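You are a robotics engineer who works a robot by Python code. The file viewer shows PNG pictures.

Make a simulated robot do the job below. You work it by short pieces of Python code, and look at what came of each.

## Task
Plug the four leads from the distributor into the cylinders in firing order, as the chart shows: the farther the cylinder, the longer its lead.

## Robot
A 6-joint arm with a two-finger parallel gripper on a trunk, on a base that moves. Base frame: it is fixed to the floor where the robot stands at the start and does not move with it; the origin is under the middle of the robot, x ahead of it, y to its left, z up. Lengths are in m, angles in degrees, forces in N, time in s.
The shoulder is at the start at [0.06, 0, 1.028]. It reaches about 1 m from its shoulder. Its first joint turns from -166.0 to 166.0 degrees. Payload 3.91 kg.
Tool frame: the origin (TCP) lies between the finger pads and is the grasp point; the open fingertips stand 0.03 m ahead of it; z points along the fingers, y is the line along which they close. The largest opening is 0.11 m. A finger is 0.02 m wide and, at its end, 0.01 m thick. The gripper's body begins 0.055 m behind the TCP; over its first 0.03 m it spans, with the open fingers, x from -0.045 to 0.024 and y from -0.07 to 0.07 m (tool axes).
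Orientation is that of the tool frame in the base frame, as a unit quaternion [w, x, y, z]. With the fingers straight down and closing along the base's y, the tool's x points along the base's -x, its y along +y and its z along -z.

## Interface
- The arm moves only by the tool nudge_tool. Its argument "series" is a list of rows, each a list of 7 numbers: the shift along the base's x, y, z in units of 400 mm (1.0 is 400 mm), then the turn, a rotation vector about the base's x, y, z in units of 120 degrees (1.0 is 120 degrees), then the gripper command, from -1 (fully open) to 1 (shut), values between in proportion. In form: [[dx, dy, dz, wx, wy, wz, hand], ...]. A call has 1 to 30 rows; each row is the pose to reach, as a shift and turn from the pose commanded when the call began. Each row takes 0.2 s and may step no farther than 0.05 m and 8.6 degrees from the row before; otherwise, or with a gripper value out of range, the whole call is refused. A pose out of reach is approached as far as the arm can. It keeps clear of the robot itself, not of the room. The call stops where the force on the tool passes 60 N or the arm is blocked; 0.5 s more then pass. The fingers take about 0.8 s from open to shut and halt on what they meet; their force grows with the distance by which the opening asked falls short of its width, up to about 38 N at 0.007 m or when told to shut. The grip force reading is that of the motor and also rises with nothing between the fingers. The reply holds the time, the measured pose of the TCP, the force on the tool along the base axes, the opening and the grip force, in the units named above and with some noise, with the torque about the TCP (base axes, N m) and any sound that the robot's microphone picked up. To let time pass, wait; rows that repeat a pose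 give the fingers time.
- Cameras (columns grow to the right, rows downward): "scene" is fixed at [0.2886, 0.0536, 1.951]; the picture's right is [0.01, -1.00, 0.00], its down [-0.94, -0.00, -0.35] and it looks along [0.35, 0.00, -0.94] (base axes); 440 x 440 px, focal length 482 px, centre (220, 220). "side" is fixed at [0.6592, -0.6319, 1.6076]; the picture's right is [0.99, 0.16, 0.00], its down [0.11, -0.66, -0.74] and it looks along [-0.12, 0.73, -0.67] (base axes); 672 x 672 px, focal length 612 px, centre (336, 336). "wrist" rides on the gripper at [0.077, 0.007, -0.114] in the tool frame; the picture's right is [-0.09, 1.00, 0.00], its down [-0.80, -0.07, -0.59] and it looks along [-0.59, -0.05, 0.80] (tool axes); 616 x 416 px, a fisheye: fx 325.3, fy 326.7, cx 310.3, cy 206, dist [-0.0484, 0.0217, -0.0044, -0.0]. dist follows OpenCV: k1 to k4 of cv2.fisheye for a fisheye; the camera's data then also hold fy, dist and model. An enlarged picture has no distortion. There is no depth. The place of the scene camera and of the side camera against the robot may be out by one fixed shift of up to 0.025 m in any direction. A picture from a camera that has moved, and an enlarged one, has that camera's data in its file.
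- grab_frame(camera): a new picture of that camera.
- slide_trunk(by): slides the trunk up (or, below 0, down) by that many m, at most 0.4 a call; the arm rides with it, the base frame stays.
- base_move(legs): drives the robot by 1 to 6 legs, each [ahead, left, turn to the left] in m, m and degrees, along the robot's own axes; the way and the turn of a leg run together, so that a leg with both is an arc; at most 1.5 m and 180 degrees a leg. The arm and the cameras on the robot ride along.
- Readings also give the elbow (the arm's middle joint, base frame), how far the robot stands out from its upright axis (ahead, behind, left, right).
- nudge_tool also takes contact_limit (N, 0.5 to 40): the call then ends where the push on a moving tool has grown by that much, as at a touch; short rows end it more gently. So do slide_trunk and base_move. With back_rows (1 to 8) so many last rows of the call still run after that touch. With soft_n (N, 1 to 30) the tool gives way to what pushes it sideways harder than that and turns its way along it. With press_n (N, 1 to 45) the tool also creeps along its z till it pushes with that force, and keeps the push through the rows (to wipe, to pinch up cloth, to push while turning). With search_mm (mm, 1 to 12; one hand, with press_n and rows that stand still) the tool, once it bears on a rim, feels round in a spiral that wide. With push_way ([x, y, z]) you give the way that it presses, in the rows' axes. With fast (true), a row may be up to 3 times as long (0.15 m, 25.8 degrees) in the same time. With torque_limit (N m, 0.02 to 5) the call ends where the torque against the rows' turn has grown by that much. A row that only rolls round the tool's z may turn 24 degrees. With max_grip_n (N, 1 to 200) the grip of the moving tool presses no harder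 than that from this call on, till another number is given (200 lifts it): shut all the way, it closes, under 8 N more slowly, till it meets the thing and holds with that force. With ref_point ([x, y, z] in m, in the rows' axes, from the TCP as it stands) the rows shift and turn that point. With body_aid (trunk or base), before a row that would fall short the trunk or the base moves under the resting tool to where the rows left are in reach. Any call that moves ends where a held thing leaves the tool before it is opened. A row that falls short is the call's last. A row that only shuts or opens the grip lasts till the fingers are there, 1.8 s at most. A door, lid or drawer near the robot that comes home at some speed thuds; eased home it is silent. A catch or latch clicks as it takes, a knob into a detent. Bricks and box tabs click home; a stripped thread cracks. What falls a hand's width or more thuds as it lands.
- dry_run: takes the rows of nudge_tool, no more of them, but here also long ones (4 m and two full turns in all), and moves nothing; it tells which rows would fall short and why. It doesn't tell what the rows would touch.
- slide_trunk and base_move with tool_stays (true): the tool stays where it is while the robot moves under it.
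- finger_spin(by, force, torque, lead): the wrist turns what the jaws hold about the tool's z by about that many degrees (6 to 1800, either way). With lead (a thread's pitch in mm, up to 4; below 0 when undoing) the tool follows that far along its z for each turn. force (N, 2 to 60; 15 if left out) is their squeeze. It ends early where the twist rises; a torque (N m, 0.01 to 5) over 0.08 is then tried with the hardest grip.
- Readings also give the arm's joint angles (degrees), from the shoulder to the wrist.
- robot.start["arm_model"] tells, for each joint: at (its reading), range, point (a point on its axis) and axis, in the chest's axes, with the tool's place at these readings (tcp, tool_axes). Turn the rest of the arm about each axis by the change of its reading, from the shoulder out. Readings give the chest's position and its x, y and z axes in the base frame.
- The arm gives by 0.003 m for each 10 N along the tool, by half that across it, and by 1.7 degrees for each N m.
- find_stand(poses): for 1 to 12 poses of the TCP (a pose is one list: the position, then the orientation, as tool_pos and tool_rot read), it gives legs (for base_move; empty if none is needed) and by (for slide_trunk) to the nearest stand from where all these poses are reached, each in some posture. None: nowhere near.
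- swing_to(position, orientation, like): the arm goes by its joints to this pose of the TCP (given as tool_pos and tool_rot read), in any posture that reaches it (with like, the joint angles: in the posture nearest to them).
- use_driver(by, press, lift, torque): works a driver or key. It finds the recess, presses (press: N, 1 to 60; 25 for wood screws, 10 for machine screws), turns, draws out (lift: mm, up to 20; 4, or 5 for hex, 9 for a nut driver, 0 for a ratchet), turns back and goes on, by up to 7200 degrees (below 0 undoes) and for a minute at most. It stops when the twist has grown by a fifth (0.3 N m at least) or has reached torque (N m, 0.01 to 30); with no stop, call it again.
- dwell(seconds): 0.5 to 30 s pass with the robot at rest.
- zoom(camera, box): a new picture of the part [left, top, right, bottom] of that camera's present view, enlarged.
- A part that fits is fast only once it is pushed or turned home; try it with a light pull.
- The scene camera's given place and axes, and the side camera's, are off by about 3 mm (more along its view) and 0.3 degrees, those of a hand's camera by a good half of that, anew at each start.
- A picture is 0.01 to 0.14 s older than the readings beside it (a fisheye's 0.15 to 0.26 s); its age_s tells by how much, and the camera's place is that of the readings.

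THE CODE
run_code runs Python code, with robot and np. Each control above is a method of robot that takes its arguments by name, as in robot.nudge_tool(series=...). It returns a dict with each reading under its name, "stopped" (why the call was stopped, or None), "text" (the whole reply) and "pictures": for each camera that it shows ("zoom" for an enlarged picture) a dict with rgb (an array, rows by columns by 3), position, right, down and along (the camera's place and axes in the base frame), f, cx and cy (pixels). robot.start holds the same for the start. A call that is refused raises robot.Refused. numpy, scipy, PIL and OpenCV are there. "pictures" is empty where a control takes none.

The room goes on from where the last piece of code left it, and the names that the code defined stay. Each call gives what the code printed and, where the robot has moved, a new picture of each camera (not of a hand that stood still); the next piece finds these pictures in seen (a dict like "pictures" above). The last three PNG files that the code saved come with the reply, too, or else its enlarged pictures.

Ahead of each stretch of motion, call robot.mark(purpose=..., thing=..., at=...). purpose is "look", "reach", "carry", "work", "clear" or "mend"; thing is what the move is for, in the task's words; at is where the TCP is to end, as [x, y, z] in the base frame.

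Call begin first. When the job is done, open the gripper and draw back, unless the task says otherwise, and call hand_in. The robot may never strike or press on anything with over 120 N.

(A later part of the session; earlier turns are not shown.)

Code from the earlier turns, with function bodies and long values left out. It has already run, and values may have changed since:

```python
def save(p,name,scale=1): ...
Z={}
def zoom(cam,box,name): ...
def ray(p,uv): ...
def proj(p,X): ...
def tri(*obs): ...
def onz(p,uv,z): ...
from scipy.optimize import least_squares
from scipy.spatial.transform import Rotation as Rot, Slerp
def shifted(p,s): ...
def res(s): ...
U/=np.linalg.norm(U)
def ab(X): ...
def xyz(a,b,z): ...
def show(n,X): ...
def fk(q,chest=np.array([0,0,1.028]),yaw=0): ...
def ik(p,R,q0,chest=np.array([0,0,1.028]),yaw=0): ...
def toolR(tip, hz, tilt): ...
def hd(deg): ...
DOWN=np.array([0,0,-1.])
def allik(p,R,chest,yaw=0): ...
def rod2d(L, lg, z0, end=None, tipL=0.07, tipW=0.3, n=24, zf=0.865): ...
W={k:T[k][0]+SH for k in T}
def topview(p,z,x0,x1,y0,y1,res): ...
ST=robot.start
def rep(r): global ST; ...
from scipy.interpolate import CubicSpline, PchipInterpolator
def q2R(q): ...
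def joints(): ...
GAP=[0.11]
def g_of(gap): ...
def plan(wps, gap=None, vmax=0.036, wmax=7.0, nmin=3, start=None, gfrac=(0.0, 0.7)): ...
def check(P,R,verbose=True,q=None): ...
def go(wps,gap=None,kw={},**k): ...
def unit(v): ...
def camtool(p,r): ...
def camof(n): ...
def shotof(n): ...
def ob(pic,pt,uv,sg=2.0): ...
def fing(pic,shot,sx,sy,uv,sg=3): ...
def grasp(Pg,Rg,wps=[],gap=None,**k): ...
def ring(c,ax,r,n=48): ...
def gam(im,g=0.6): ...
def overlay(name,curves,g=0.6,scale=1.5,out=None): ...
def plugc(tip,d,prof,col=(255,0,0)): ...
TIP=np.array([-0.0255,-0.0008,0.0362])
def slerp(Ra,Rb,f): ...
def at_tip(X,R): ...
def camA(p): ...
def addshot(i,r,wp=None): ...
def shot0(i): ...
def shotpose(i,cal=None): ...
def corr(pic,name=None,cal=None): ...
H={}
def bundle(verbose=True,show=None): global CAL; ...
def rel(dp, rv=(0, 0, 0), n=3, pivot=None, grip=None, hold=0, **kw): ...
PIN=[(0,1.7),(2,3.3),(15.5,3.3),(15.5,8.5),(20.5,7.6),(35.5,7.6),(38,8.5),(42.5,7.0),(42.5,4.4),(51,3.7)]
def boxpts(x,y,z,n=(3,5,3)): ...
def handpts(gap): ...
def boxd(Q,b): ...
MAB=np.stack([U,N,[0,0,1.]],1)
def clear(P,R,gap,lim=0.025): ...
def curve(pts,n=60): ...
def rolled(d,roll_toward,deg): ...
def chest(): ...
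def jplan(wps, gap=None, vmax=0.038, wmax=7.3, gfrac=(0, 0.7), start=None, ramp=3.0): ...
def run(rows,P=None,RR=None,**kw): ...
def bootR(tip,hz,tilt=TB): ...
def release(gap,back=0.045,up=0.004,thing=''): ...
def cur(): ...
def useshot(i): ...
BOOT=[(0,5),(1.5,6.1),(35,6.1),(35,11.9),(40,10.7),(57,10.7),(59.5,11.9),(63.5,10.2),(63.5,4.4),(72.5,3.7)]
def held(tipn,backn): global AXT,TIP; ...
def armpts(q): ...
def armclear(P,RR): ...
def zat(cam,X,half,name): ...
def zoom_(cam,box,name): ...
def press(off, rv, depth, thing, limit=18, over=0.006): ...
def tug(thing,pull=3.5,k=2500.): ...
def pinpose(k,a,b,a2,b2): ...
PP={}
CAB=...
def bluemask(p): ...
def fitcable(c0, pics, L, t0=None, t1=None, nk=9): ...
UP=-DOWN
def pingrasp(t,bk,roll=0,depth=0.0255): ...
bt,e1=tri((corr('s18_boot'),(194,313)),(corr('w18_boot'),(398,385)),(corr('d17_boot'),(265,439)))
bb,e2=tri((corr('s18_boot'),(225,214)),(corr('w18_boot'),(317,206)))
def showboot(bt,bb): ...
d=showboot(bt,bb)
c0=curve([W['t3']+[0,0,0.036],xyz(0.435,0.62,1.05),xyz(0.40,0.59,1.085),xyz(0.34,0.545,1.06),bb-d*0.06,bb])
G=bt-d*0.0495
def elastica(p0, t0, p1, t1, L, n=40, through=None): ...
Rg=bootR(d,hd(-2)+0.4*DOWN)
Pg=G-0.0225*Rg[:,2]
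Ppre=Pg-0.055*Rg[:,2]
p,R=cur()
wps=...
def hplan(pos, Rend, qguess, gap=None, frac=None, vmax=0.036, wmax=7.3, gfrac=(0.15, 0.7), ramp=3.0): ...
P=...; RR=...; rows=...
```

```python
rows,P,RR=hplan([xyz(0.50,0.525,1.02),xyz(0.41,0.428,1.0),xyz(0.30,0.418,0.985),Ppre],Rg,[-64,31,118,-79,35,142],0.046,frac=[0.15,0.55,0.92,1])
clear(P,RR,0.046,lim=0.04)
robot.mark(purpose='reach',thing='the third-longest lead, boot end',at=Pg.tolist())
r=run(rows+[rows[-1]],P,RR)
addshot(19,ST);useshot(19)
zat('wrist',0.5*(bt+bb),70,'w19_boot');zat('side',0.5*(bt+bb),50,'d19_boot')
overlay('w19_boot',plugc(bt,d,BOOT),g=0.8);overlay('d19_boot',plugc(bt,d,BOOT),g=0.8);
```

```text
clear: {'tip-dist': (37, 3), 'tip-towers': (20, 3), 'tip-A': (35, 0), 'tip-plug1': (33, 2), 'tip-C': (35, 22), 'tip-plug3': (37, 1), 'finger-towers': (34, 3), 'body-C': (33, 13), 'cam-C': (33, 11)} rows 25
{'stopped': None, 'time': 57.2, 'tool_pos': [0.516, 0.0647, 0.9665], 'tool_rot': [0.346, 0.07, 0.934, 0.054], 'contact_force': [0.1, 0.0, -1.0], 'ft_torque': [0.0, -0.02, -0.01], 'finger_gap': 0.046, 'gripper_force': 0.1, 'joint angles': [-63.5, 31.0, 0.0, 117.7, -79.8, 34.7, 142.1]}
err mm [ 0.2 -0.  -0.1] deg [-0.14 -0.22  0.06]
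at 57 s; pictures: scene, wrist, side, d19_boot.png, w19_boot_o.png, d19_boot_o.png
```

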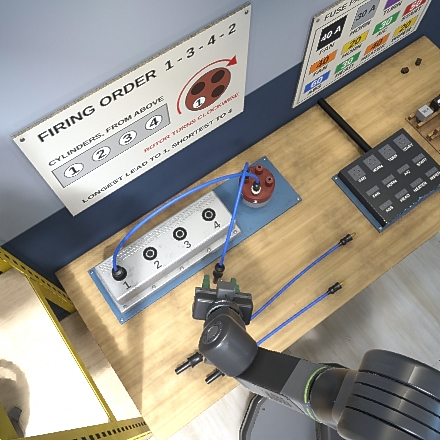

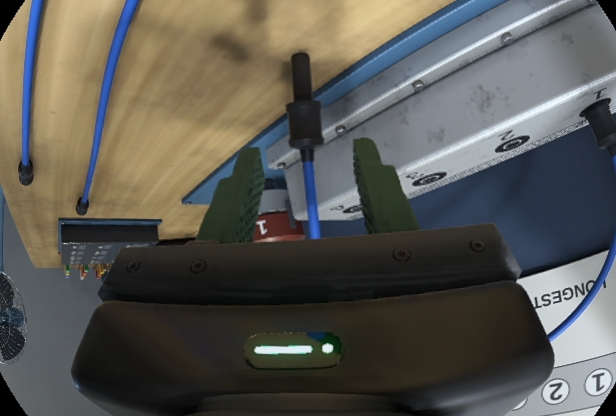

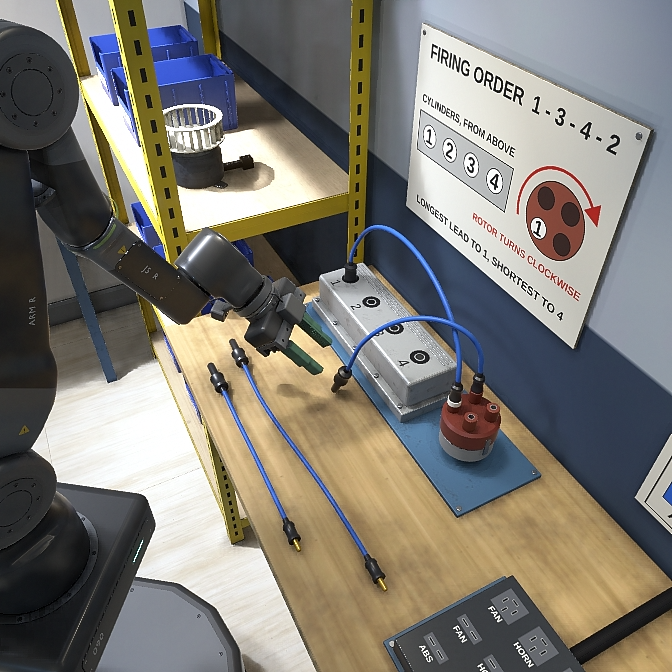

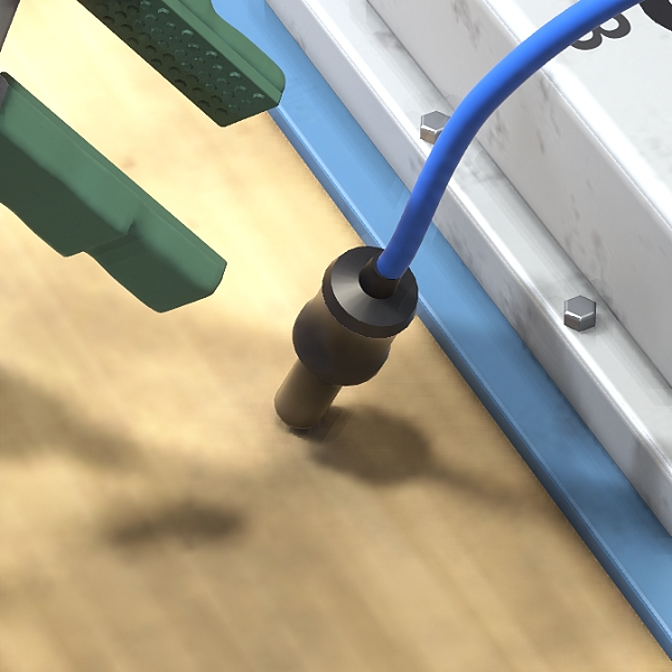

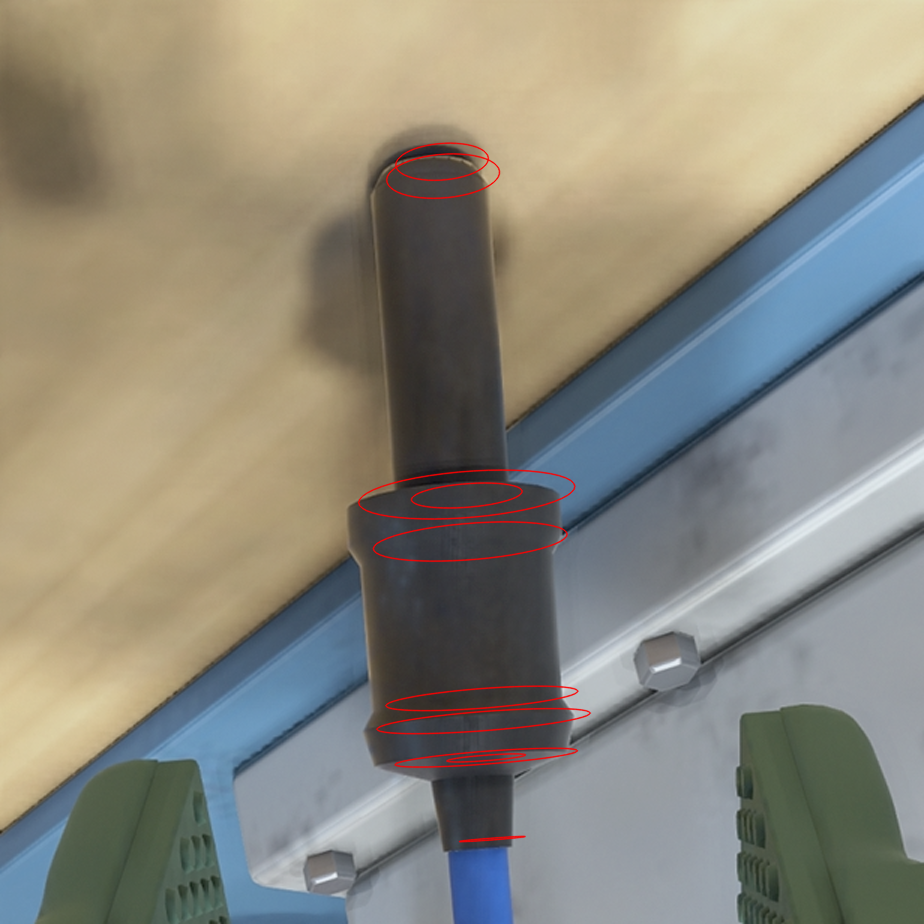

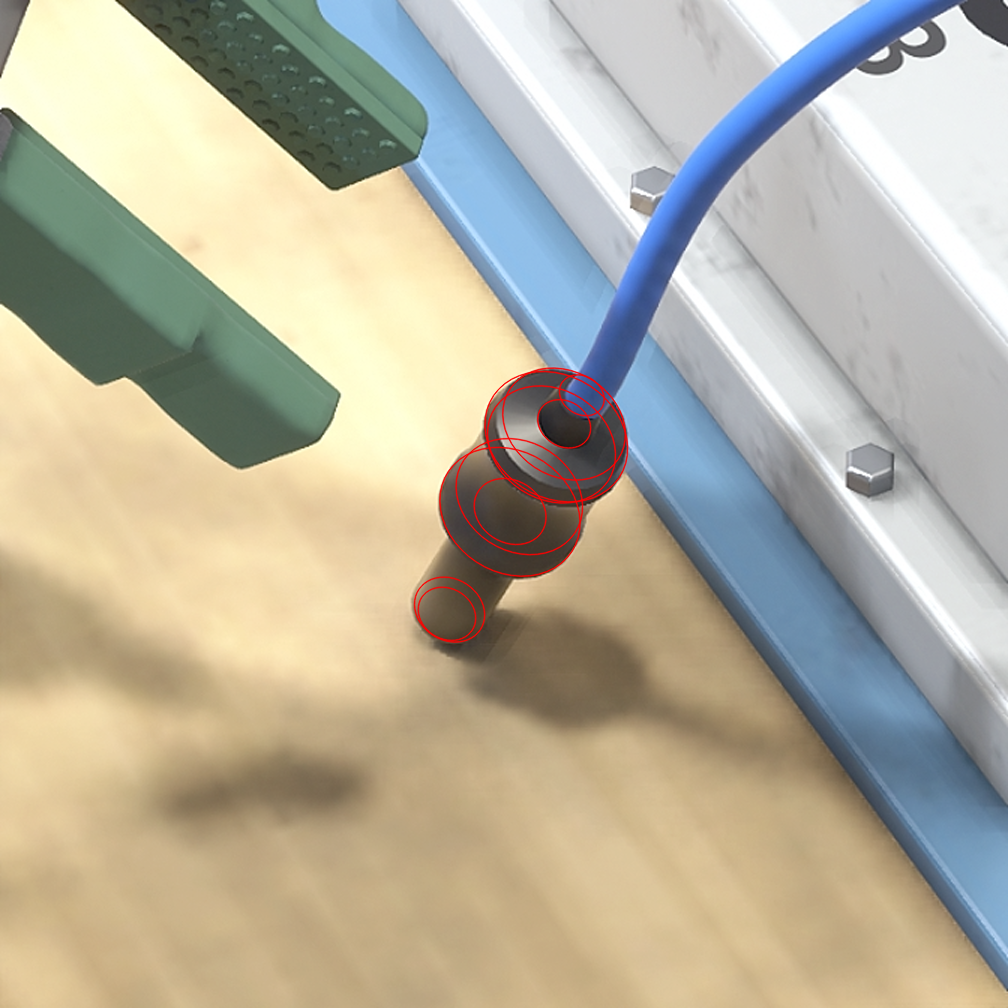

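```python
bt,e1=tri((corr('w19_boot'),(287,117)),(corr('d19_boot'),(299,409)));bb,e2=tri((corr('w19_boot'),(319,566)),(corr('d19_boot'),(391,264)));d=showboot(bt,bb);print(e1,e2)
G=bt-d*0.0495
Rg=bootR(d,cur()[1][:,2]);Pg=G-0.0228*Rg[:,2]
r=grasp(Pg,Rg)
addshot(20,ST);useshot(20)
zoom_('wrist',[230,55,380,225],'w20_boot');zat('side',0.5*(bt+bb),50,'d20_boot');
```

```text
tip xyz [0.5504 0.0762 0.8632] ab [0.2604 0.4909 0.8632]
back xyz [0.5745 0.0634 0.9301] ab [0.2849 0.503  0.9301]
len 0.07230276186630666 pitch -67.82933079308712 heading 152.09099996014675
[0.0003, 0.0003] [0.0005, 0.0005]
{'stopped': None, 'time': 59.7, 'tool_pos': [0.5537, 0.0666, 0.9252], 'tool_rot': [0.34, 0.074, 0.936, 0.055], 'contact_force': [-1.6, 0.2, 1.3], 'ft_torque': [0.04, 0.05, -0.03], 'finger_gap': 0.0222, 'gripper_force': 37.4, 'joint angles': [-56.7, 37.9, 0.0, 115.5, -91.7, 30.7, 150.1]}
err mm [ 1.5  0.4 -1.2]
at 60 s; pictures: scene, wrist, side, w20_boot.png, d20_boot.png
```

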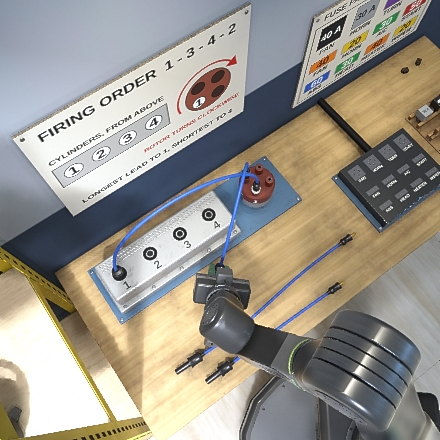

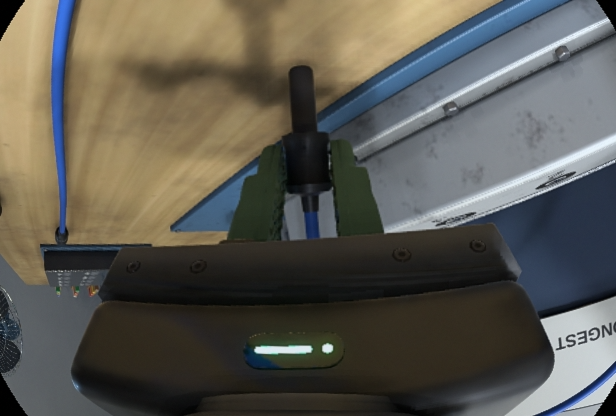

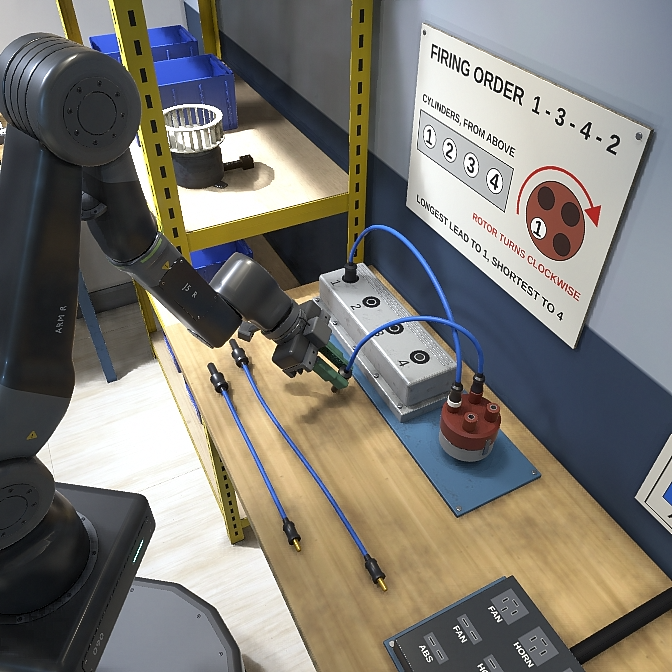

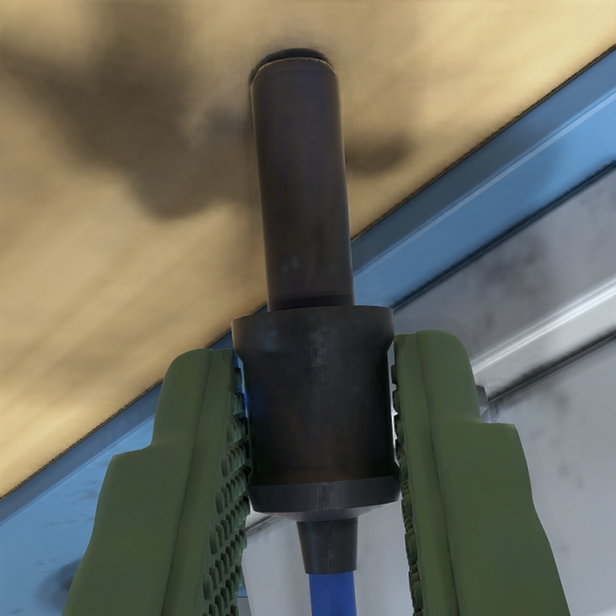

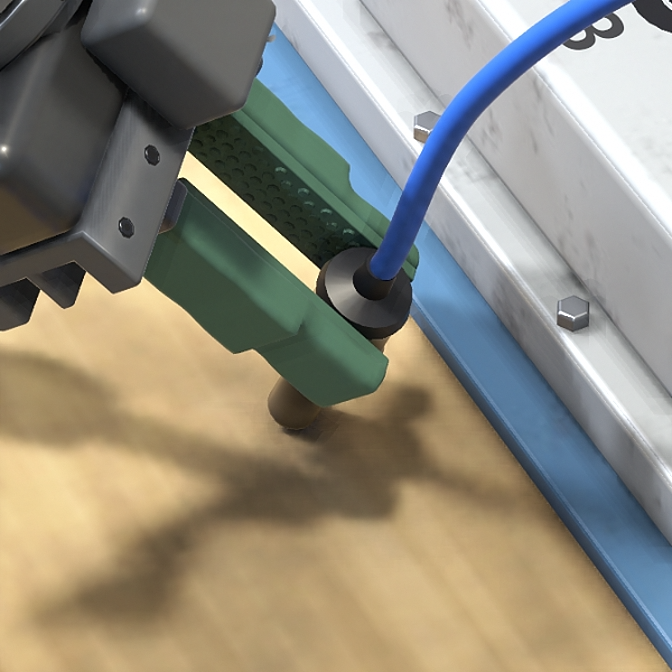

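```python
def inhand(k,wp,wt,wb,dp,dt,db):
    t,e1=tri((corr(wp),wt),(corr(dp),dt));b,e2=tri((corr(wp),wb),(corr(dp),db));p,R=cur()
    H['tip'+k]=R.T@(t-p);H['back'+k]=R.T@(b-p);tl=held('tip'+k,'back'+k);print(H['tip'+k],H['back'+k],np.linalg.norm(t-b),tl,e1,e2);return tl
tl=inhand('Cb','w20_boot',(294,69),(331,572),'d20_boot',(292,410),(384,266))
Ri=bootR(DOWN,hd(16),tl)
p,R=cur();tip0=p+R@TIP;GAP[0]=0;c=ab(W['c3'])
wps=[at_tip(tip0+xyz(0.0,0.003,0.045),slerp(R,Ri,0.3)),at_tip(xyz(0.254,0.535,0.957),slerp(R,Ri,0.8)),at_tip(W['c3']+xyz(0.001,-0.018,0.016),Ri),at_tip(W['c3']+[0,0,0.008],Ri)]
CC=CAB.pop('C')
rows,P,RR=plan(wps,wmax=5,vmax=0.025);check(P,RR);clear(P,RR,0.022,lim=0.05);armclear(P,RR)
print(np.array([ab(a+b@TIP) for a,b in zip(P,RR)]))
pp,_=at_tip(W['c3']-[0,0,0.035],Ri);clear([pp],[Ri],0.034,lim=0.05);print(ik(pp,Ri,np.array([-53,43,105,-120,39,148.]),chest()))
```

```text
[0.0438 0.0003 0.0478] [-0.0192  0.0001  0.0113] 0.07285851113738724 30.08022349893385 [0.0001, 0.0001] [0.0001, 0.0001]
[[-57, 37, 116, -92, 31, 149, 0], [-58, 35, 116, -93, 33, 147, 0], [-58, 33, 117, -96, 34, 146, 0], [-58, 31, 117, -98, 35, 143, 0], [-58, 30, 115, -102, 36, 141, 0], [-57, 31, 114, -107, 37, 141, 0], [-56, 33, 111, -110, 36, 141, 0], [-54, 35, 108, -113, 36, 140, 0], [-54, 37, 105, -114, 36, 140, 0], [-54, 38, 104, -114, 35, 140, 0]] [-54, 38, 104, -114, 35, 140, 0] max step [1. 2. 4. 6. 2. 2.]
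clear: {'tip-table': (43, 0), 'tip-plate': (48, 0), 'tip-flange': (39, 0), 'tip-head': (40, 0), 'finger-head': (48, 0), 'body-A': (39, 9)} rows 10
arm: {}
[[0.2593 0.4909 0.8703]
 [0.2593 0.4915 0.8871]
 [0.2593 0.4949 0.9088]
 [0.2584 0.5038 0.9298]
 [0.2564 0.5183 0.9482]
 [0.2539 0.5355 0.9571]
 [0.2508 0.5588 0.9588]
 [0.2489 0.5866 0.9599]
 [0.2479 0.602  0.9564]
 [0.2477 0.6093 0.952 ]]
clear: {'tip-head': (3, 0), 'finger-head': (13, 0), 'body-head': (34, 0)} rows 1
(array([ -52.8464,   43.1471,  104.8596, -121.782 ,   37.641 ,  148.601 ]), np.float64(4.3781895953938123e-16))
at 60 s; pictures: none, as the robot has not moved
```

```python
robot.mark(purpose='carry',thing='the third-longest lead, boot into cylinder 3',at=pp.tolist())
r=run(rows+[rows[-1]],P,RR)
addshot(21,ST);useshot(21)
zat('wrist',W['c3']+[0,0,0.015],60,'w21_boot');zat('side',W['c3']+[0,0,0.03],50,'d21_boot');zat('scene',W['c3']+[0,0,0.03],40,'s21_boot');
```

```text
{'stopped': None, 'time': 62.3, 'tool_pos': [0.6207, 0.1514, 1.0128], 'tool_rot': [0.494, -0.12, 0.858, 0.07], 'contact_force': [0.1, 0.6, 0.1], 'ft_torque': [0.0, 0.03, -0.03], 'finger_gap': 0.0222, 'gripper_force': 38.4, 'joint angles': [-53.6, 38.0, 0.0, 104.4, -114.2, 35.3, 140.2]}
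err mm [ 0.3  0.9 -1. ] deg [ 0.07  0.07 -0.02]
at 62 s; pictures: scene, wrist, side, w21_boot.png, d21_boot.png, s21_boot.png
```

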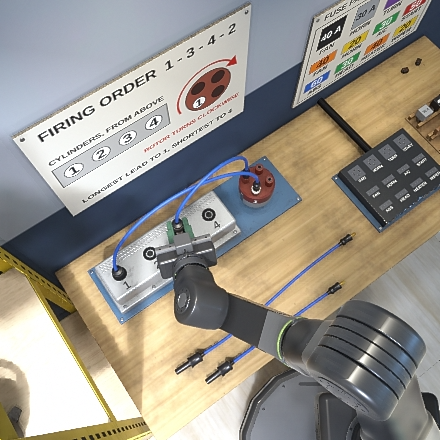

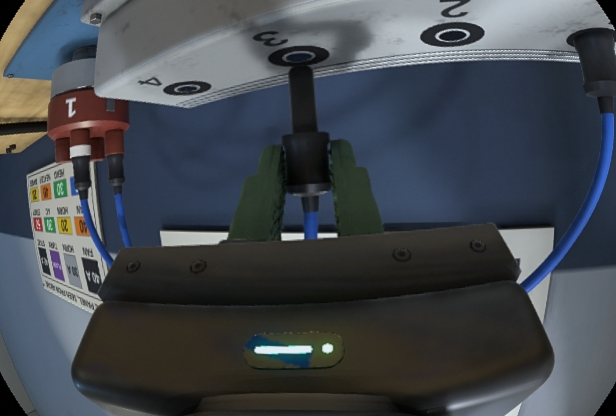

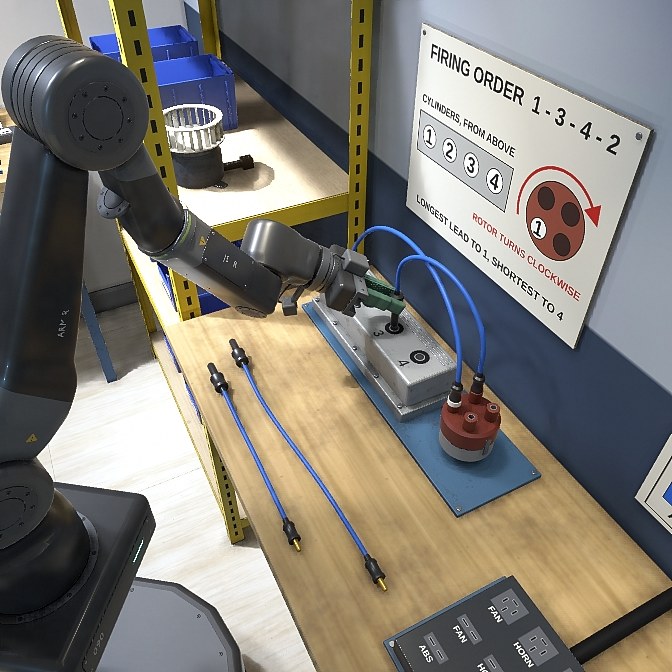

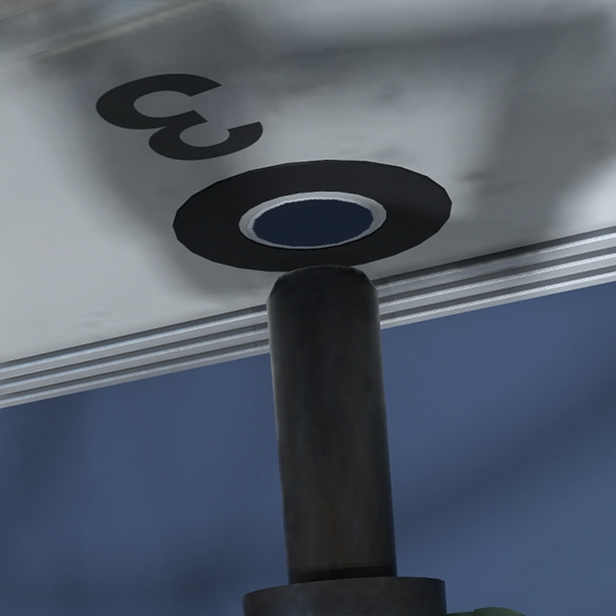

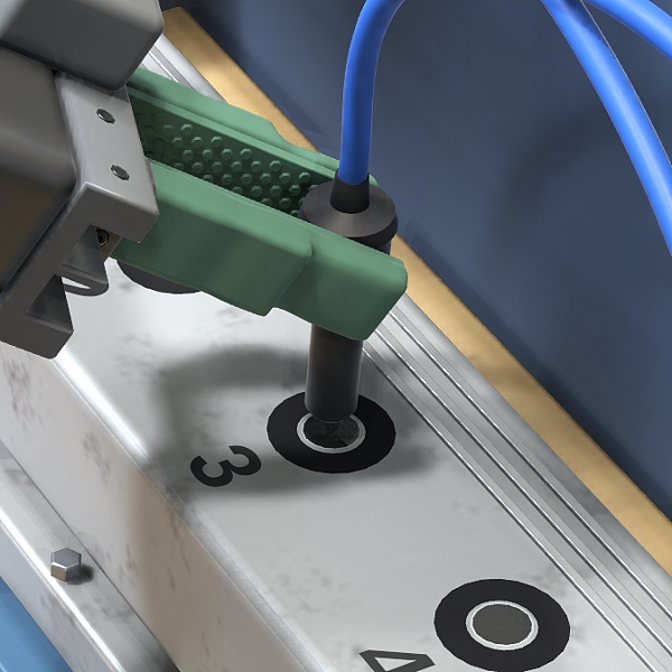

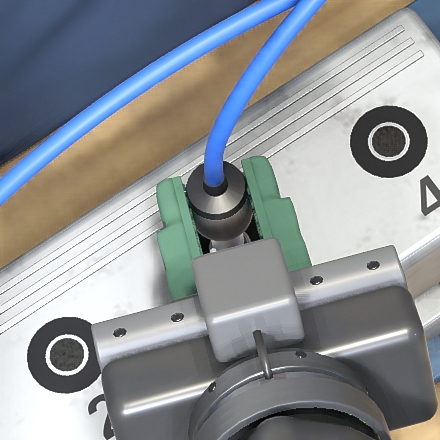

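```python
def bootoff(i,k,wh,dh,wt,dt,sb,db):
    w,dd,s='w%d_boot'%i,'d%d_boot'%i,'s%d_boot'%i
    hole,e0=tri((corr(w),wh),(corr(dd),dh));tip,e1=tri((corr(w),wt),(corr(dd),dt));back,e2=tri((corr(s),sb),(corr(dd),db))
    p,R=cur();print(hole,W[k],e0,'\n',tip,p+R@TIP,e1,'\n',back,e2,'off',hole-tip,'axis',unit(tip-back),R@AXT)
    return hole-tip,unit(unit(tip-back)+R@AXT)
off,ax=bootoff(21,'c3',(312.5,219),(331,433),(322,282),(331,407),(214,180),(352,176))
assert np.hypot(*off[:2])<0.003
r=press(off,np.cross(ax,DOWN)*0.7,0.035,'press the third-longest lead\'s boot home in cylinder 3')
if 'snap' in r['text']:
    r=tug('light pull on the boot in cylinder 3')
addshot(22,ST);useshot(22)
zat('wrist',W['c3']+[0,0,0.01],60,'w22_boot');
```

```text
[0.6391 0.1558 0.9443] [0.639  0.1558 0.944 ] [0.0008, 0.0008] 
 [0.6384 0.1564 0.9517] [0.6386 0.1564 0.9518] [0.0004, 0.0004] 
 [0.6386 0.1558 1.0233] [0.0003, 0.0003] off [ 0.0006 -0.0006 -0.0074] axis [-0.0017  0.0091 -1.    ] [-0.0021  0.0015 -1.    ]
{'stopped': None, 'time': 64.7, 'tool_pos': [0.6202, 0.1498, 0.9728], 'tool_rot': [0.498, -0.124, 0.855, 0.069], 'contact_force': [-1.5, 0.0, 15.0], 'ft_torque': [0.08, -0.2, -0.04], 'finger_gap': 0.0222, 'gripper_force': 38.3, 'joint angles': [-52.5, 43.1, 0.0, 105.0, -123.0, 38.0, 149.1]}
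heard: snap
went [ 0.0001 -0.0011 -0.0409] wanted [ 0.0005 -0.0004 -0.0424]
{'stopped': None, 'time': 65.6, 'tool_pos': [0.6207, 0.1503, 0.9718], 'tool_rot': [0.494, -0.122, 0.858, 0.069], 'contact_force': [-1.5, 1.8, -3.0], 'ft_torque': [0.16, 0.02, 0.04], 'finger_gap': 0.0222, 'gripper_force': 37.9, 'joint angles': [-52.3, 42.7, 0.0, 105.1, -122.7, 37.1, 148.8]}
mean force: [-0.86, 2.11, -3.04]
at 66 s; pictures: scene, wrist, side, w22_boot.png
```

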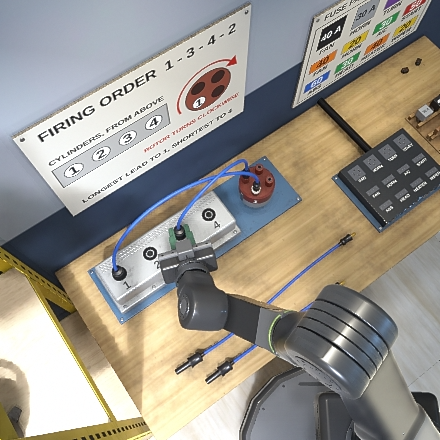

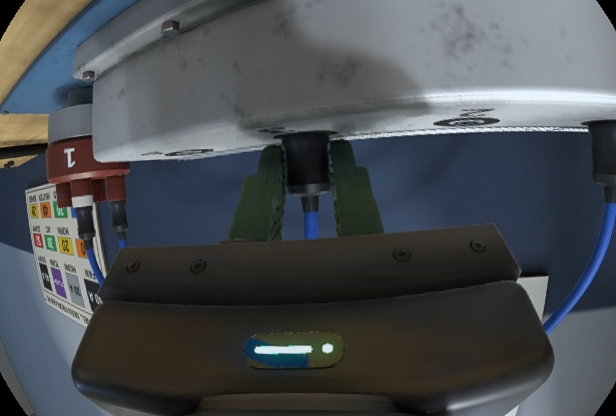

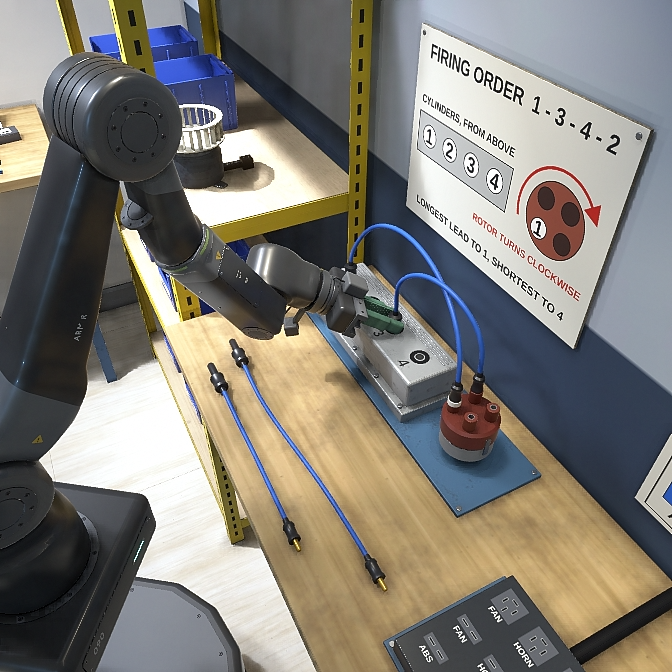

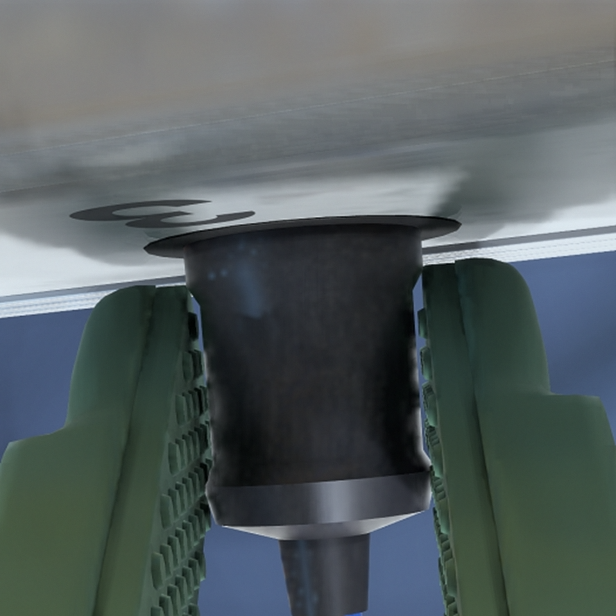

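```python
r=release(0.036,back=0.042,up=0.004,thing='the third-longest lead, seated in cylinder 3')
CAB['C']=elastica(W['t3']+[0,0,0.036],UP,W['c3']+[0,0,0.037],DOWN,0.331,n=20)
CAB['boot3']=np.array([W['c3']+[0,0,z]+0.0085*hd(a) for z in np.linspace(0,0.03,7) for a in range(0,360,45)])
CAB['boot1']=np.array([W['c1']+[0,0,z]+0.0085*hd(a) for z in np.linspace(0,0.03,7) for a in range(0,360,45)])
t,bk=PP['D'];t=t+[0.0002,0,-0.001];bk=bk+[0.0002,0,-0.0012]
Pg,Rg=pingrasp(t,bk);Ppre=Pg-0.05*Rg[:,2]
rows,P,RR=hplan([xyz(0.28,0.48,1.0),Ppre-0.03*Rg[:,2]+xyz(-0.03,0.02,0),Ppre],Rg,[-40,25,122,-37,38,128],0.036,frac=[0.25,0.92,1])
check(P,RR);clear(P,RR,0.036,lim=0.06);armclear(P,RR);print(np.round(P@MAB,3)[::2])
```

```text
{'stopped': None, 'time': 68.2, 'tool_pos': [0.585, 0.1406, 0.9982], 'tool_rot': [0.494, -0.124, 0.858, 0.069], 'contact_force': [0.1, 0.3, 0.2], 'ft_torque': [0.0, 0.0, -0.01], 'finger_gap': 0.0364, 'gripper_force': 0.0, 'joint angles': [-56.1, 37.5, 0.0, 109.5, -117.2, 38.5, 145.8]}
[[-57, 37, 110, -113, 39, 145, 0], [-58, 35, 112, -107, 41, 144, 0], [-60, 33, 115, -97, 42, 142, 0], [-61, 31, 116, -87, 44, 140, 0], [-62, 29, 117, -77, 46, 137, 0], [-62, 27, 117, -68, 47, 135, 0], [-62, 26, 117, -60, 48, 133, 0], [-61, 24, 117, -52, 49, 130, 0], [-58, 23, 117, -46, 50, 128, 0], [-55, 22, 117, -39, 50, 126, 0], [-51, 21, 118, -34, 48, 124, 0], [-45, 22, 120, -30, 45, 121, 0], [-41, 23, 121, -30, 42, 120, 0], [-39, 24, 121, -30, 40, 119, 0]] [-39, 24, 121, -30, 40, 119, 0] max step [ 6.  2.  2. 10.  3.  3.]
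clear: {'tip-table': (49, 13), 'tip-head': (31, 0), 'tip-C': (29, 0), 'tip-boot3': (26, 0), 'finger-head': (41, 0), 'finger-C': (48, 0), 'finger-boot3': (48, 0)} rows 14
arm: {}
[[0.235 0.547 0.999]
 [0.265 0.502 1.   ]
 [0.298 0.455 1.   ]
 [0.326 0.418 0.998]
 [0.356 0.384 0.992]
 [0.395 0.35  0.977]
 [0.439 0.324 0.947]]
at 68 s; pictures: scene, wrist, side
```

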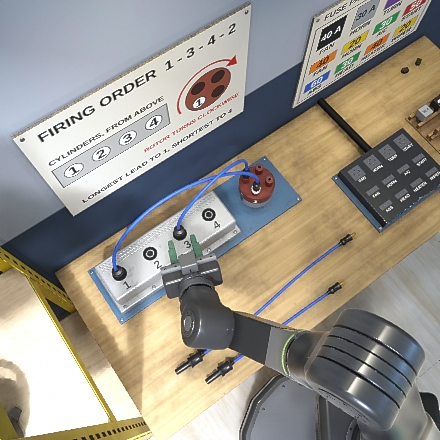

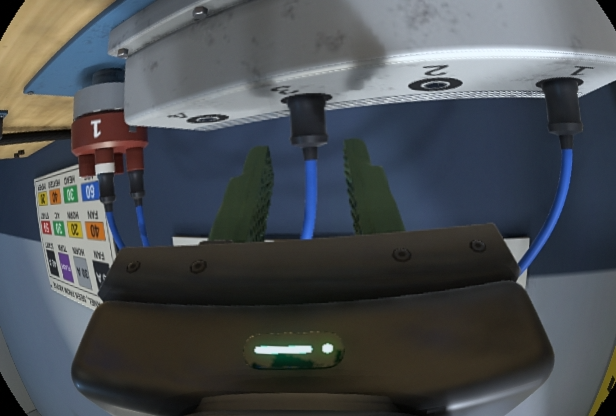

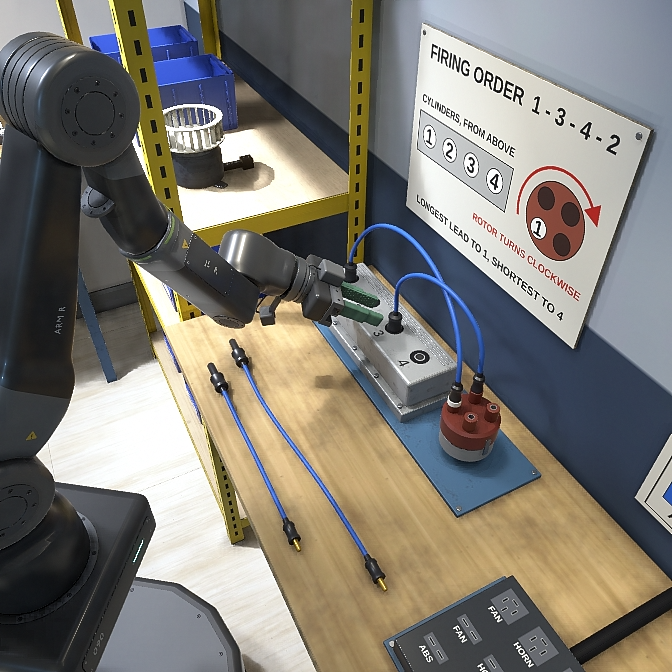

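```python
robot.mark(purpose='reach',thing='the shortest lead (cylinder 4), distributor end',at=Pg.tolist())
r=run(rows+[rows[-1]],P,RR)
addshot(23,ST);useshot(23)
zat('wrist',0.5*(t+bk),60,'w23_pin');zat('side',0.5*(t+bk),50,'d23_pin')
overlay('w23_pin',plugc(t,unit(t-bk),PIN),g=0.7);overlay('d23_pin',plugc(t,unit(t-bk),PIN),g=0.8);
```

```text
{'stopped': None, 'time': 71.7, 'tool_pos': [0.5235, -0.1774, 0.9405], 'tool_rot': [0.144, 0.464, 0.871, -0.077], 'contact_force': [-0.4, 1.4, -0.2], 'ft_torque': [0.0, -0.03, 0.02], 'finger_gap': 0.0364, 'gripper_force': 0.1, 'joint angles': [-39.2, 23.9, 0.0, 121.4, -29.6, 40.4, 119.0]}
err mm [ 1.9 -1.3  0.2] deg [-0.08 -0.02 -0.04]
at 72 s; pictures: scene, wrist, side, d23_pin.png, w23_pin_o.png, d23_pin_o.png
```

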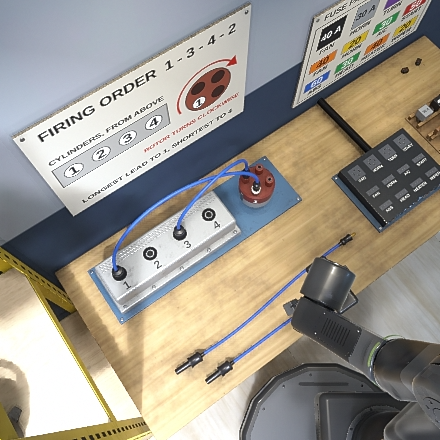

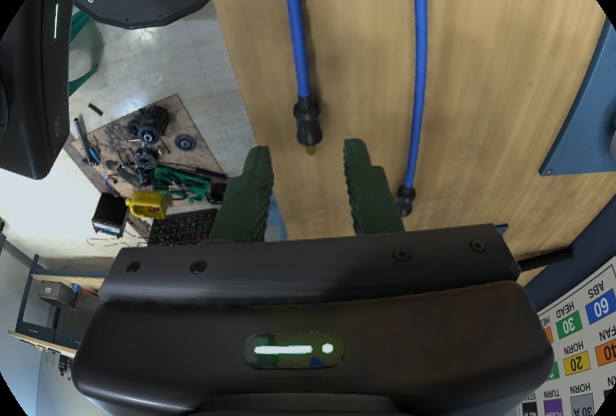

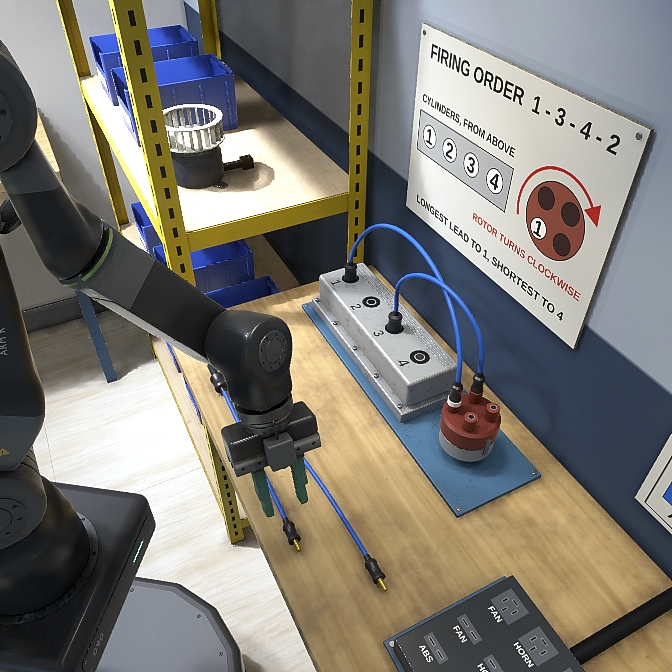

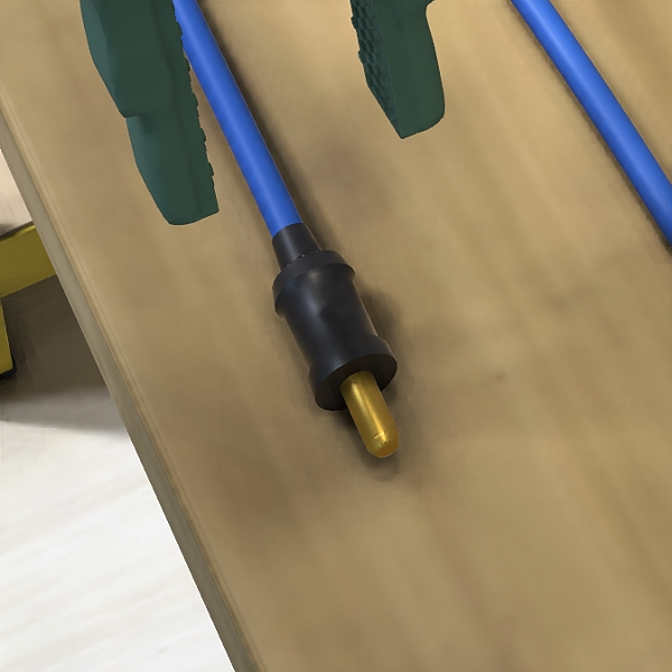

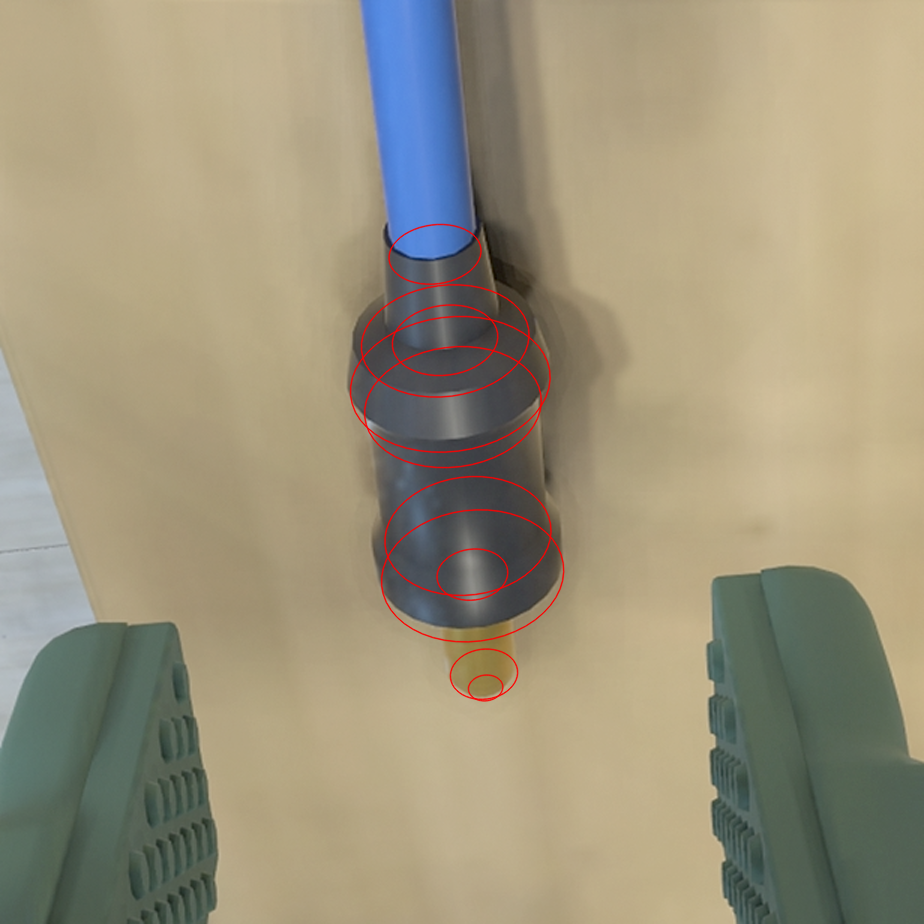

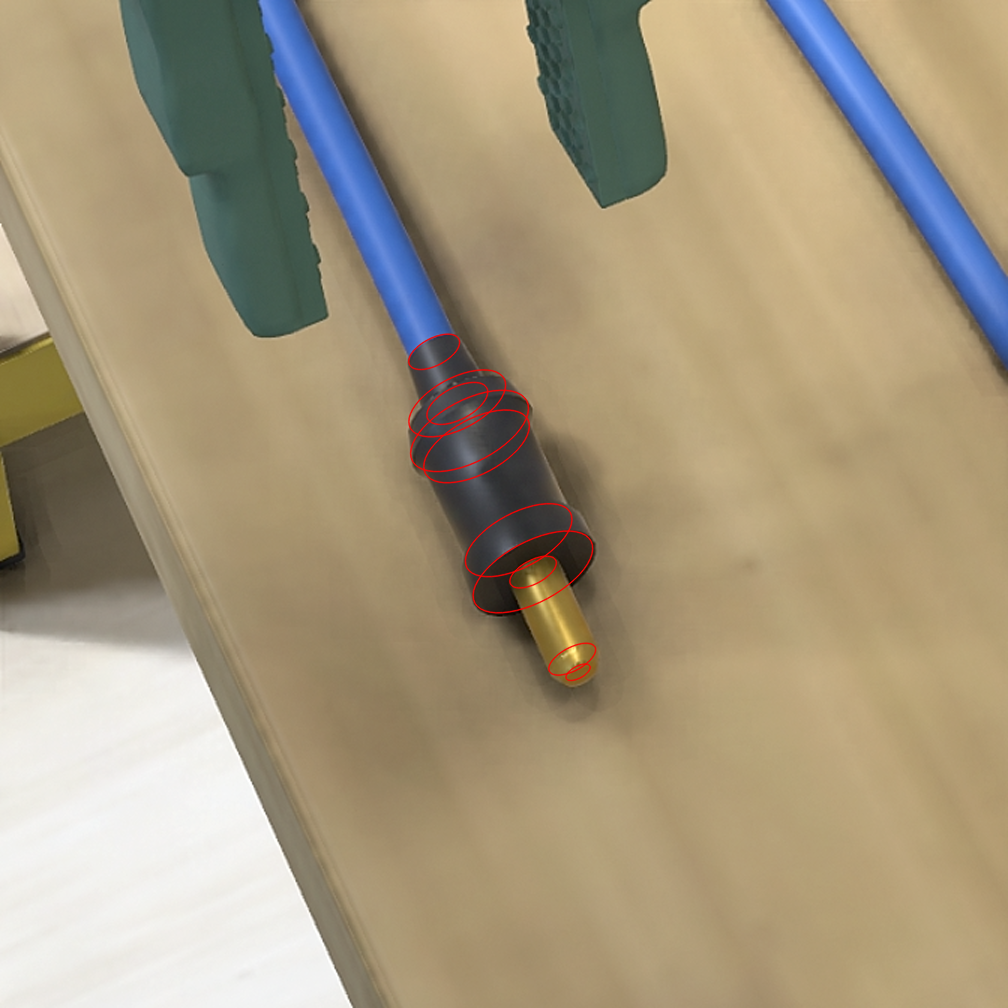

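```python
t,e1=tri((corr('w23_pin'),(322,452)),(corr('d23_pin'),(385,451)));bk,e2=tri((corr('w23_pin'),(289,153)),(corr('d23_pin'),(289,234)));print(t,bk,e1,e2,np.linalg.norm(t-bk))
Pg,Rg=pingrasp(t,bk);Pg[2]+=0.0004;print(Pg,Rg[:,2])
r=grasp(Pg,Rg)
addshot(24,ST);useshot(24)
zoom_('wrist',[250,110,370,230],'w24_pin');zat('side',t*0.7+bk*0.3,50,'d24_pin');
```

```text
[ 0.5508 -0.2197  0.8669] [ 0.522  -0.1764  0.8677] [0.0001, 0.0001] [0.0001, 0.0001] 0.05198188424115039
[ 0.5301 -0.1886  0.893 ] [ 0.1816 -0.2729 -0.9447]
{'stopped': None, 'time': 73.5, 'tool_pos': [0.5296, -0.1893, 0.8934], 'tool_rot': [0.145, 0.467, 0.869, -0.08], 'contact_force': [0.5, 0.6, 0.9], 'ft_torque': [-0.04, 0.01, -0.01], 'finger_gap': 0.015, 'gripper_force': 38.0, 'joint angles': [-35.6, 31.8, 0.0, 124.4, -39.6, 30.8, 127.5]}
err mm [-0.5 -0.7  0.4]
at 74 s; pictures: scene, wrist, side, w24_pin.png, d24_pin.png
```

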